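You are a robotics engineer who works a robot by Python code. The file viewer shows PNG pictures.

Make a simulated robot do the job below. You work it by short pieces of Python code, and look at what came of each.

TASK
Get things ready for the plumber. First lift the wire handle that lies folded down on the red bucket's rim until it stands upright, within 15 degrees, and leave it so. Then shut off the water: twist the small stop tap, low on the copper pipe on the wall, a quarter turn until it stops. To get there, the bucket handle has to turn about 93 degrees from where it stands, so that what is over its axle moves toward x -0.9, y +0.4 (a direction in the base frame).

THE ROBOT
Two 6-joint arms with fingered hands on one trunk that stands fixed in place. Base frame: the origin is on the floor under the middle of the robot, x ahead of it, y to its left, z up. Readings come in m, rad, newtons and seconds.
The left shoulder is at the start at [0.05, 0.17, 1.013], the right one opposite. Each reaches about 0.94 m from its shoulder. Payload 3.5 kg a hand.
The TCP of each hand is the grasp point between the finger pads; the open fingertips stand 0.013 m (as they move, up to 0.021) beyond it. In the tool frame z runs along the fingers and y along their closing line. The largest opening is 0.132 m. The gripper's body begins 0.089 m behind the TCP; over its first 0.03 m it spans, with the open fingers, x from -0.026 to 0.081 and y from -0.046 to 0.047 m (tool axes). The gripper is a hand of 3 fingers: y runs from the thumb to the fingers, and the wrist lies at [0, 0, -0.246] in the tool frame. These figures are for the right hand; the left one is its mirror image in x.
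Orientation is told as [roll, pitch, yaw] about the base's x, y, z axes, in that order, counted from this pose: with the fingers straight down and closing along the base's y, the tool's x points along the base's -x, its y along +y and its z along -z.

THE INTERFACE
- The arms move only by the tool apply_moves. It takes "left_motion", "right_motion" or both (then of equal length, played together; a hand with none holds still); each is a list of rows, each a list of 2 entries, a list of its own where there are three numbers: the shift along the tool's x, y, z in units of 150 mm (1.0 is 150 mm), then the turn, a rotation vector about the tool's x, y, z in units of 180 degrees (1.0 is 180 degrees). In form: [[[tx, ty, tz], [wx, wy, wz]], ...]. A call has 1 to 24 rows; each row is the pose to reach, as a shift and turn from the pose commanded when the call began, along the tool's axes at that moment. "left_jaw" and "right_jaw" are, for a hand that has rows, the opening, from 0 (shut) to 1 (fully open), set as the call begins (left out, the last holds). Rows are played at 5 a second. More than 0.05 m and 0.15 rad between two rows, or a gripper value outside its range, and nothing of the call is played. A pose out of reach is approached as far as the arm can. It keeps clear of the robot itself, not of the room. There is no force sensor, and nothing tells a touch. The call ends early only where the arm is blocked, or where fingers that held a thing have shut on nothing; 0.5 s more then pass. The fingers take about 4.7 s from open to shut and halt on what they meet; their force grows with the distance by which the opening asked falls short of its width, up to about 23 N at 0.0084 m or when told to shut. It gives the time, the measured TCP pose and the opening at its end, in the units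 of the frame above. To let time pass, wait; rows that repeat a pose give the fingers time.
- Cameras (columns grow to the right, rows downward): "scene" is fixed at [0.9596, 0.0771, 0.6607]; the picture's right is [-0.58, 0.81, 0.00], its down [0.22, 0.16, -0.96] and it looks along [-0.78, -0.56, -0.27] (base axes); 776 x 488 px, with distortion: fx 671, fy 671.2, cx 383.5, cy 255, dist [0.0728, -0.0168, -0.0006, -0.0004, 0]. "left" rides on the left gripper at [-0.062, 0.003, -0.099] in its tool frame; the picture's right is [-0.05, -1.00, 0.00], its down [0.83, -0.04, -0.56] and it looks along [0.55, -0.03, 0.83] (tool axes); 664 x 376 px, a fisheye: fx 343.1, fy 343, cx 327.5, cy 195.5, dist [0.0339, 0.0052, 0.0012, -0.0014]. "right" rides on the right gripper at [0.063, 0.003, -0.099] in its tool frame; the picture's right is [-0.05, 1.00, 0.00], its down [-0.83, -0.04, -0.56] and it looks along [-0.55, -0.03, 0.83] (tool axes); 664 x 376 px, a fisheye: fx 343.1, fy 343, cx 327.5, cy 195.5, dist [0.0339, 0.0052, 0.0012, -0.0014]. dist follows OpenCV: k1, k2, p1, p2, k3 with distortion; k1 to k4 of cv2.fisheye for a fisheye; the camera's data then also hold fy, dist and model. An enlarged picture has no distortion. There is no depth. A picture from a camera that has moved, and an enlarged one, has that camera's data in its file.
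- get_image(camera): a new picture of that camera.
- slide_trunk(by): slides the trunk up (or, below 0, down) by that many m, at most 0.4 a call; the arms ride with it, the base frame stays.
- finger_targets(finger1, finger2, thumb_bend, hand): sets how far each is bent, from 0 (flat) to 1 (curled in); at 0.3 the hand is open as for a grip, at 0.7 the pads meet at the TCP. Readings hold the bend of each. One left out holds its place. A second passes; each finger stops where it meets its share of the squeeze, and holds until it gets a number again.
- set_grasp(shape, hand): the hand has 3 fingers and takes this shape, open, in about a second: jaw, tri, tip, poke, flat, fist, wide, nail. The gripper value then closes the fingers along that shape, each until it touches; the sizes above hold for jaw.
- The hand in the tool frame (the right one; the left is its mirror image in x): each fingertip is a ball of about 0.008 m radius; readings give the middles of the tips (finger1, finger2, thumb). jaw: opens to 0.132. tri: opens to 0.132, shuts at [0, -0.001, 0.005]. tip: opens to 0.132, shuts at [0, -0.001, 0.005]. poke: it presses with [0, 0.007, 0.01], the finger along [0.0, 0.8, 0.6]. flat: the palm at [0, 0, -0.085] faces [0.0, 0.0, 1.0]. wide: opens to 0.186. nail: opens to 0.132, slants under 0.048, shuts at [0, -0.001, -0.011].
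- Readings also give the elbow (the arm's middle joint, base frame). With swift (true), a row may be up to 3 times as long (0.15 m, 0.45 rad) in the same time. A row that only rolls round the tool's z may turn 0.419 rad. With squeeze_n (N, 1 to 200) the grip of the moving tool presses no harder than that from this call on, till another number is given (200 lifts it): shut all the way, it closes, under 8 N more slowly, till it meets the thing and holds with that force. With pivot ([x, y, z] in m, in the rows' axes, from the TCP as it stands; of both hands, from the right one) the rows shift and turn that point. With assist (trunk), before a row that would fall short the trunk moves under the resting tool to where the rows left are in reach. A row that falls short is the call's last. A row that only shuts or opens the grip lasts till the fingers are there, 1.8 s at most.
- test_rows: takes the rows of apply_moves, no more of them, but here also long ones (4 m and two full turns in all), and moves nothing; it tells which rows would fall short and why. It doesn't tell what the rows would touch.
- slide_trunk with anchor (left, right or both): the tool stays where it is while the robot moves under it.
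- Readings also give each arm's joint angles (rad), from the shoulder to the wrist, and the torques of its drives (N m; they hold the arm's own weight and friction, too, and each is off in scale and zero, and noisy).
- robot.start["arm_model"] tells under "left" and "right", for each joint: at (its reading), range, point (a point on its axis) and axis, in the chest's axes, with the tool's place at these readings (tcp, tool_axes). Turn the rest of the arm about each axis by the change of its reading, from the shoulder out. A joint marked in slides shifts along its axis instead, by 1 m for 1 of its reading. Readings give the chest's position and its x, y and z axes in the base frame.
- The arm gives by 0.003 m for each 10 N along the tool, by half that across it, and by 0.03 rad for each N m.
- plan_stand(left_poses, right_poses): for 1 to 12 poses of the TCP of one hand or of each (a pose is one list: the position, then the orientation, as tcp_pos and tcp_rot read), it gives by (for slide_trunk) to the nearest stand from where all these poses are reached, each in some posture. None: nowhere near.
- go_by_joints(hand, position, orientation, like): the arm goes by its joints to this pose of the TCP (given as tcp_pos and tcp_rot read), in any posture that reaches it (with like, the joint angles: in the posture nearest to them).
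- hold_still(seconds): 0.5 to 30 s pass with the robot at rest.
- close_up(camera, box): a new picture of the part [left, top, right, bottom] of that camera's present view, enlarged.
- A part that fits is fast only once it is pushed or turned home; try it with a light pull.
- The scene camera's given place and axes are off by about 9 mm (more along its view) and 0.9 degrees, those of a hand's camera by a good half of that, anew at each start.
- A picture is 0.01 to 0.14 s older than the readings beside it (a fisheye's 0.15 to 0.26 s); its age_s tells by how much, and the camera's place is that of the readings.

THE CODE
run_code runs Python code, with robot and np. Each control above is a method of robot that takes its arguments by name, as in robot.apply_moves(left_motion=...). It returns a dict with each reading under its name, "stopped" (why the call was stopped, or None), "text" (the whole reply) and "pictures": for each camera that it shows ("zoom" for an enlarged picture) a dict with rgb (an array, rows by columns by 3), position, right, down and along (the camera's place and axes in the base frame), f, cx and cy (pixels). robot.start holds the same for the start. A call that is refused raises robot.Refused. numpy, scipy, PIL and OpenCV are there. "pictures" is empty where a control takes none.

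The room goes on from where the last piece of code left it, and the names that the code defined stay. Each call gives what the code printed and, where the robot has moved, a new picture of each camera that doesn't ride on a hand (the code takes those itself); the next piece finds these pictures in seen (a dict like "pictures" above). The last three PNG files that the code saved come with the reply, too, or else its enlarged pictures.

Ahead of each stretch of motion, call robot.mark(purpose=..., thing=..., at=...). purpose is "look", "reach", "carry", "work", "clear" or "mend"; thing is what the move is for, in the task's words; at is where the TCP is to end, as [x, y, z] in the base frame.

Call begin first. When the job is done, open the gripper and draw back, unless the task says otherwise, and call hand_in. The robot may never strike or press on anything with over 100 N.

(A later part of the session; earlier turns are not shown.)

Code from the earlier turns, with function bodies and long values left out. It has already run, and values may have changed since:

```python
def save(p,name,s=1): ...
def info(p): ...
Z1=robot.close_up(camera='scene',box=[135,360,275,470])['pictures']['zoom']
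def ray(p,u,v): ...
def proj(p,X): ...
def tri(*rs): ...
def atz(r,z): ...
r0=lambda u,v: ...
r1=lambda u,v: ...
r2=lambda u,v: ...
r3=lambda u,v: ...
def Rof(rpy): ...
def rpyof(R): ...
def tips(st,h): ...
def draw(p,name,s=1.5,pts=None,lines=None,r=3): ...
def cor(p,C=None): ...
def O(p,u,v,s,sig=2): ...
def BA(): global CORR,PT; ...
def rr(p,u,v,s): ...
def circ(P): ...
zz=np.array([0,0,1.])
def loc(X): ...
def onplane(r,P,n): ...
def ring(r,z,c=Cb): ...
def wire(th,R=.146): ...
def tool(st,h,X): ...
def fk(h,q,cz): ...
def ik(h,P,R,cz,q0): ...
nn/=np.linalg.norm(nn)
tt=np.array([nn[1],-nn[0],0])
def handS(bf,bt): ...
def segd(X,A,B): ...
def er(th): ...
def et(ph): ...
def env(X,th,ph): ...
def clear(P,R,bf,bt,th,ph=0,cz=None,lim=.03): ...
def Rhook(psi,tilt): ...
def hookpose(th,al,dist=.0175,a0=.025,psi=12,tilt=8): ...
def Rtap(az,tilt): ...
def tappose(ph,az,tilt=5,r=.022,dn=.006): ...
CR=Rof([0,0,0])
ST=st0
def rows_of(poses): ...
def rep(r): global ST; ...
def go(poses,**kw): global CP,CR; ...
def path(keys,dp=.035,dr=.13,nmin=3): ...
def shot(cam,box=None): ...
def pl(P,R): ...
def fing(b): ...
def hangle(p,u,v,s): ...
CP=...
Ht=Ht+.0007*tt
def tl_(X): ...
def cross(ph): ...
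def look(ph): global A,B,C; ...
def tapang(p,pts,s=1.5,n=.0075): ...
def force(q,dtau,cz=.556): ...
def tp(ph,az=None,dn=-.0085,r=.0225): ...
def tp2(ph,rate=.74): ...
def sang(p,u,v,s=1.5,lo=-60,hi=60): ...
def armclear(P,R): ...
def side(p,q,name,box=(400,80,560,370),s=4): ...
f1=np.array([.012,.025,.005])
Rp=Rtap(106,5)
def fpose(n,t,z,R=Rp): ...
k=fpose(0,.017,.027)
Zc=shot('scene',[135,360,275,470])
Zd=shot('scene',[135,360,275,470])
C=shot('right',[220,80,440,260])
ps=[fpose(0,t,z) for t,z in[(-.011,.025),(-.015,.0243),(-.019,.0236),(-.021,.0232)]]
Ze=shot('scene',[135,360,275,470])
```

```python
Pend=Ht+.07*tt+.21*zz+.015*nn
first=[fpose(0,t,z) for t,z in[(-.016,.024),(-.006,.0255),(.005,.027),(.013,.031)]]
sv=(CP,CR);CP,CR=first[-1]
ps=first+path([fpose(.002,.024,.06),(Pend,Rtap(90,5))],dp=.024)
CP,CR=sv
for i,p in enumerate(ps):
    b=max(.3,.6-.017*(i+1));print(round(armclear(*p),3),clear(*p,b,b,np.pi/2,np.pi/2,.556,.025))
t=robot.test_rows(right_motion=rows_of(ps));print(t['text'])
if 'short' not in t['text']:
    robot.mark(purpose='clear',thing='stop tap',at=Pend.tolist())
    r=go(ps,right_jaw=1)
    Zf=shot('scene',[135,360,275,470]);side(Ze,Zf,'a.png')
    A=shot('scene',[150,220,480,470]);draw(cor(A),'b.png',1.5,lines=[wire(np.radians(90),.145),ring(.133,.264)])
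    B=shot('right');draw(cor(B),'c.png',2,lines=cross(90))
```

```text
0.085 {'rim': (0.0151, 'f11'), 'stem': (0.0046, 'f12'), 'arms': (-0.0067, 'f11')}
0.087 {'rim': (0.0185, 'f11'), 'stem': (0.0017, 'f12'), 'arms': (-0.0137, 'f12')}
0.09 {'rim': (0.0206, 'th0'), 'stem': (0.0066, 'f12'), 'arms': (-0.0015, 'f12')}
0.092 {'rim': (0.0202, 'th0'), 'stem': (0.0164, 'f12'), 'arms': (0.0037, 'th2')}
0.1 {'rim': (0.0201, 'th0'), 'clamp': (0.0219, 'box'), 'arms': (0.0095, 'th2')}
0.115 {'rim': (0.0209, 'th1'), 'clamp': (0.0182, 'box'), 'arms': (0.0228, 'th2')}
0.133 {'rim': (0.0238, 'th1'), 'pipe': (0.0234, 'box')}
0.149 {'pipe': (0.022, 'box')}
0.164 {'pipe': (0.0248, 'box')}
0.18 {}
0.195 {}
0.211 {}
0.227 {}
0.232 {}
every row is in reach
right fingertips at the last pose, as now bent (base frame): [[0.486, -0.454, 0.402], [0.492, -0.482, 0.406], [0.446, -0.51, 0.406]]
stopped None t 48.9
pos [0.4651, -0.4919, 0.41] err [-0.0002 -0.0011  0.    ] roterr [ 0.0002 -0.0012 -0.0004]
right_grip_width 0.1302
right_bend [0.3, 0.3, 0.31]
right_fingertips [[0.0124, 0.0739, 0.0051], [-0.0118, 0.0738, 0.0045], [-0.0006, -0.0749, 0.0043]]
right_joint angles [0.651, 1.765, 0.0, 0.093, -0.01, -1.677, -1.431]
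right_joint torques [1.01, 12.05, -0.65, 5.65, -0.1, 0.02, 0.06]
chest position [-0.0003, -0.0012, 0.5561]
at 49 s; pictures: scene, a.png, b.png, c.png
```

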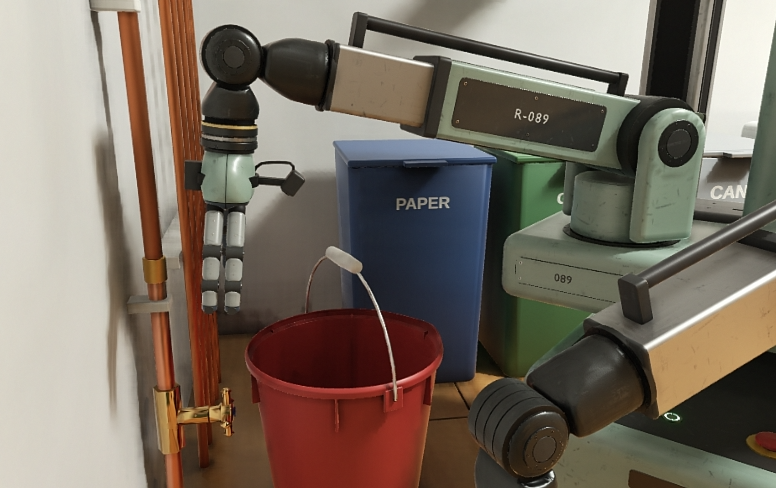

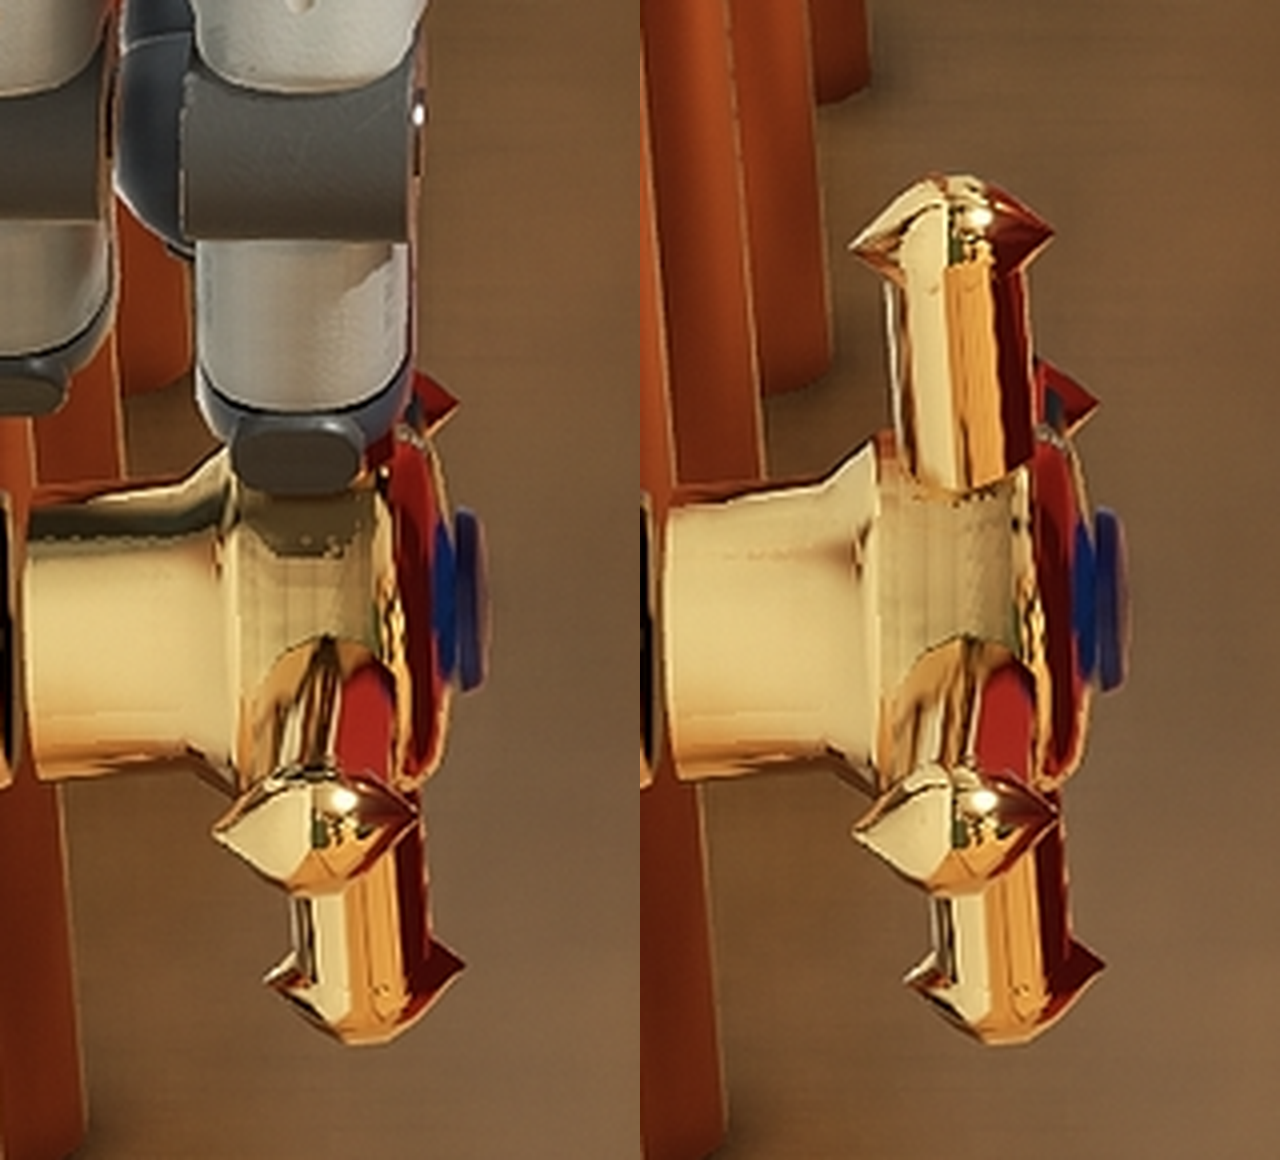

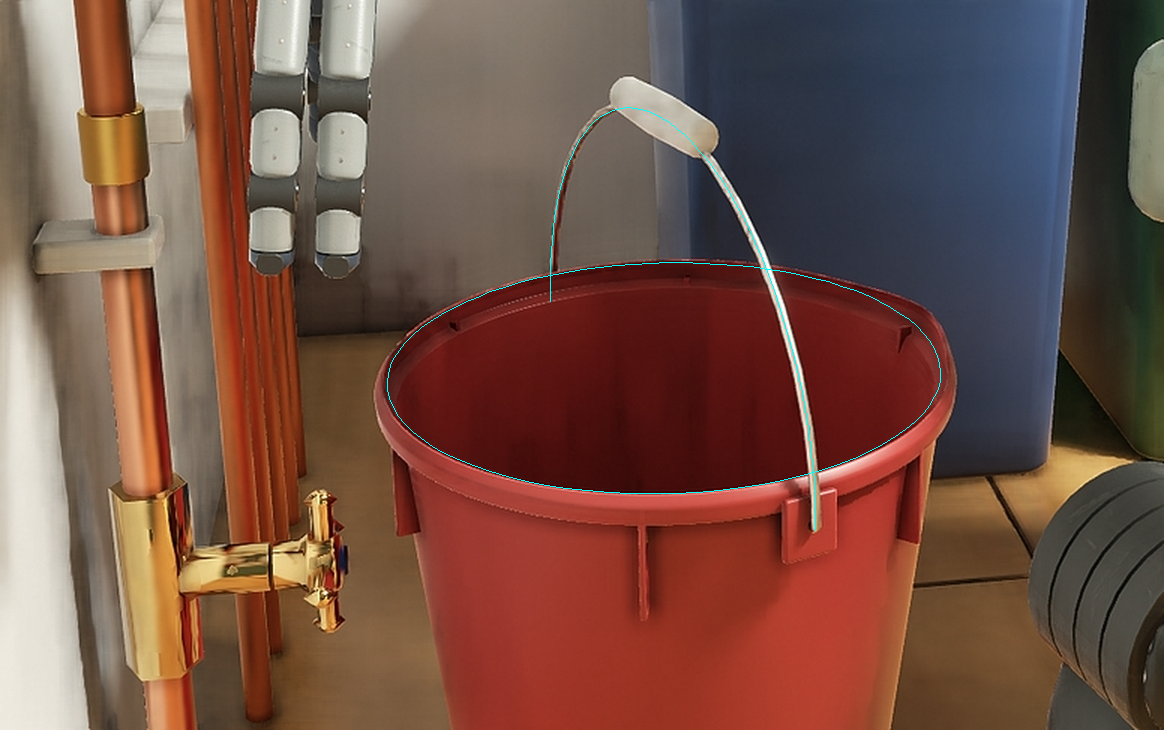

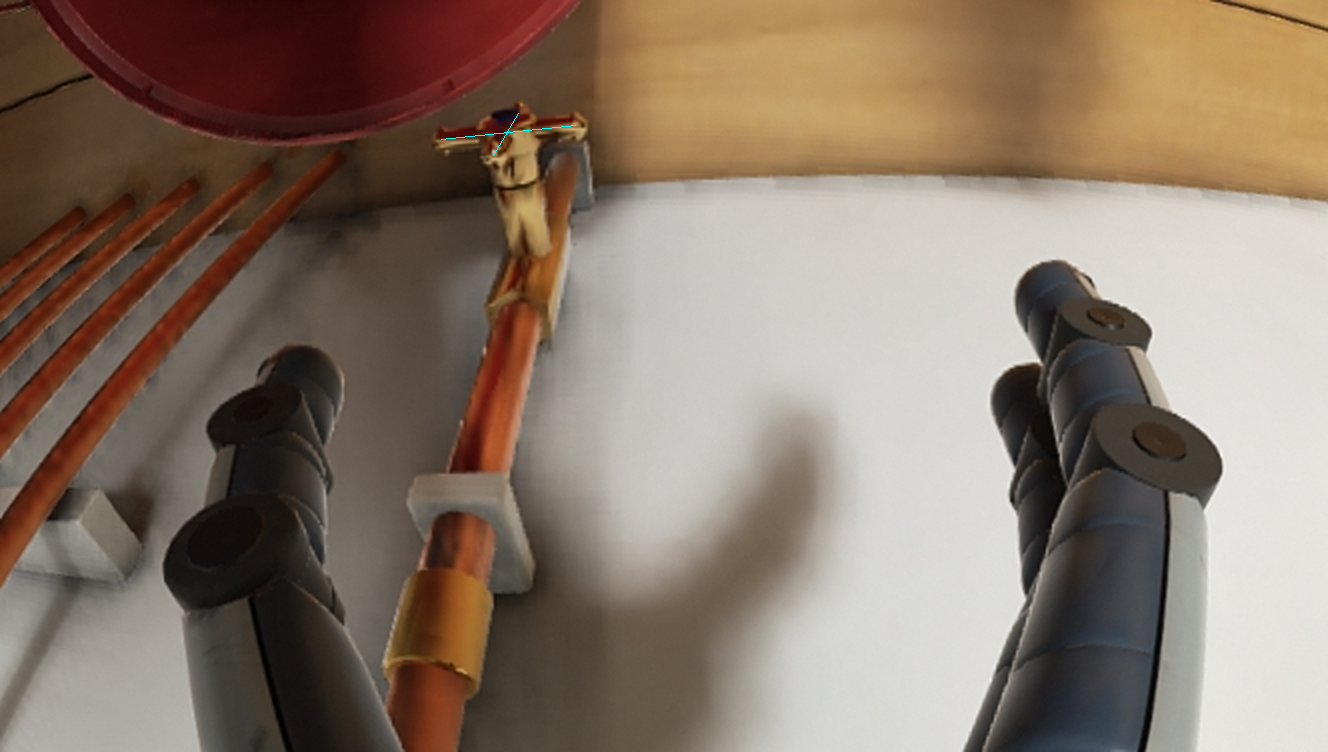

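Request:
hand_in()

```text
Handed in.
```

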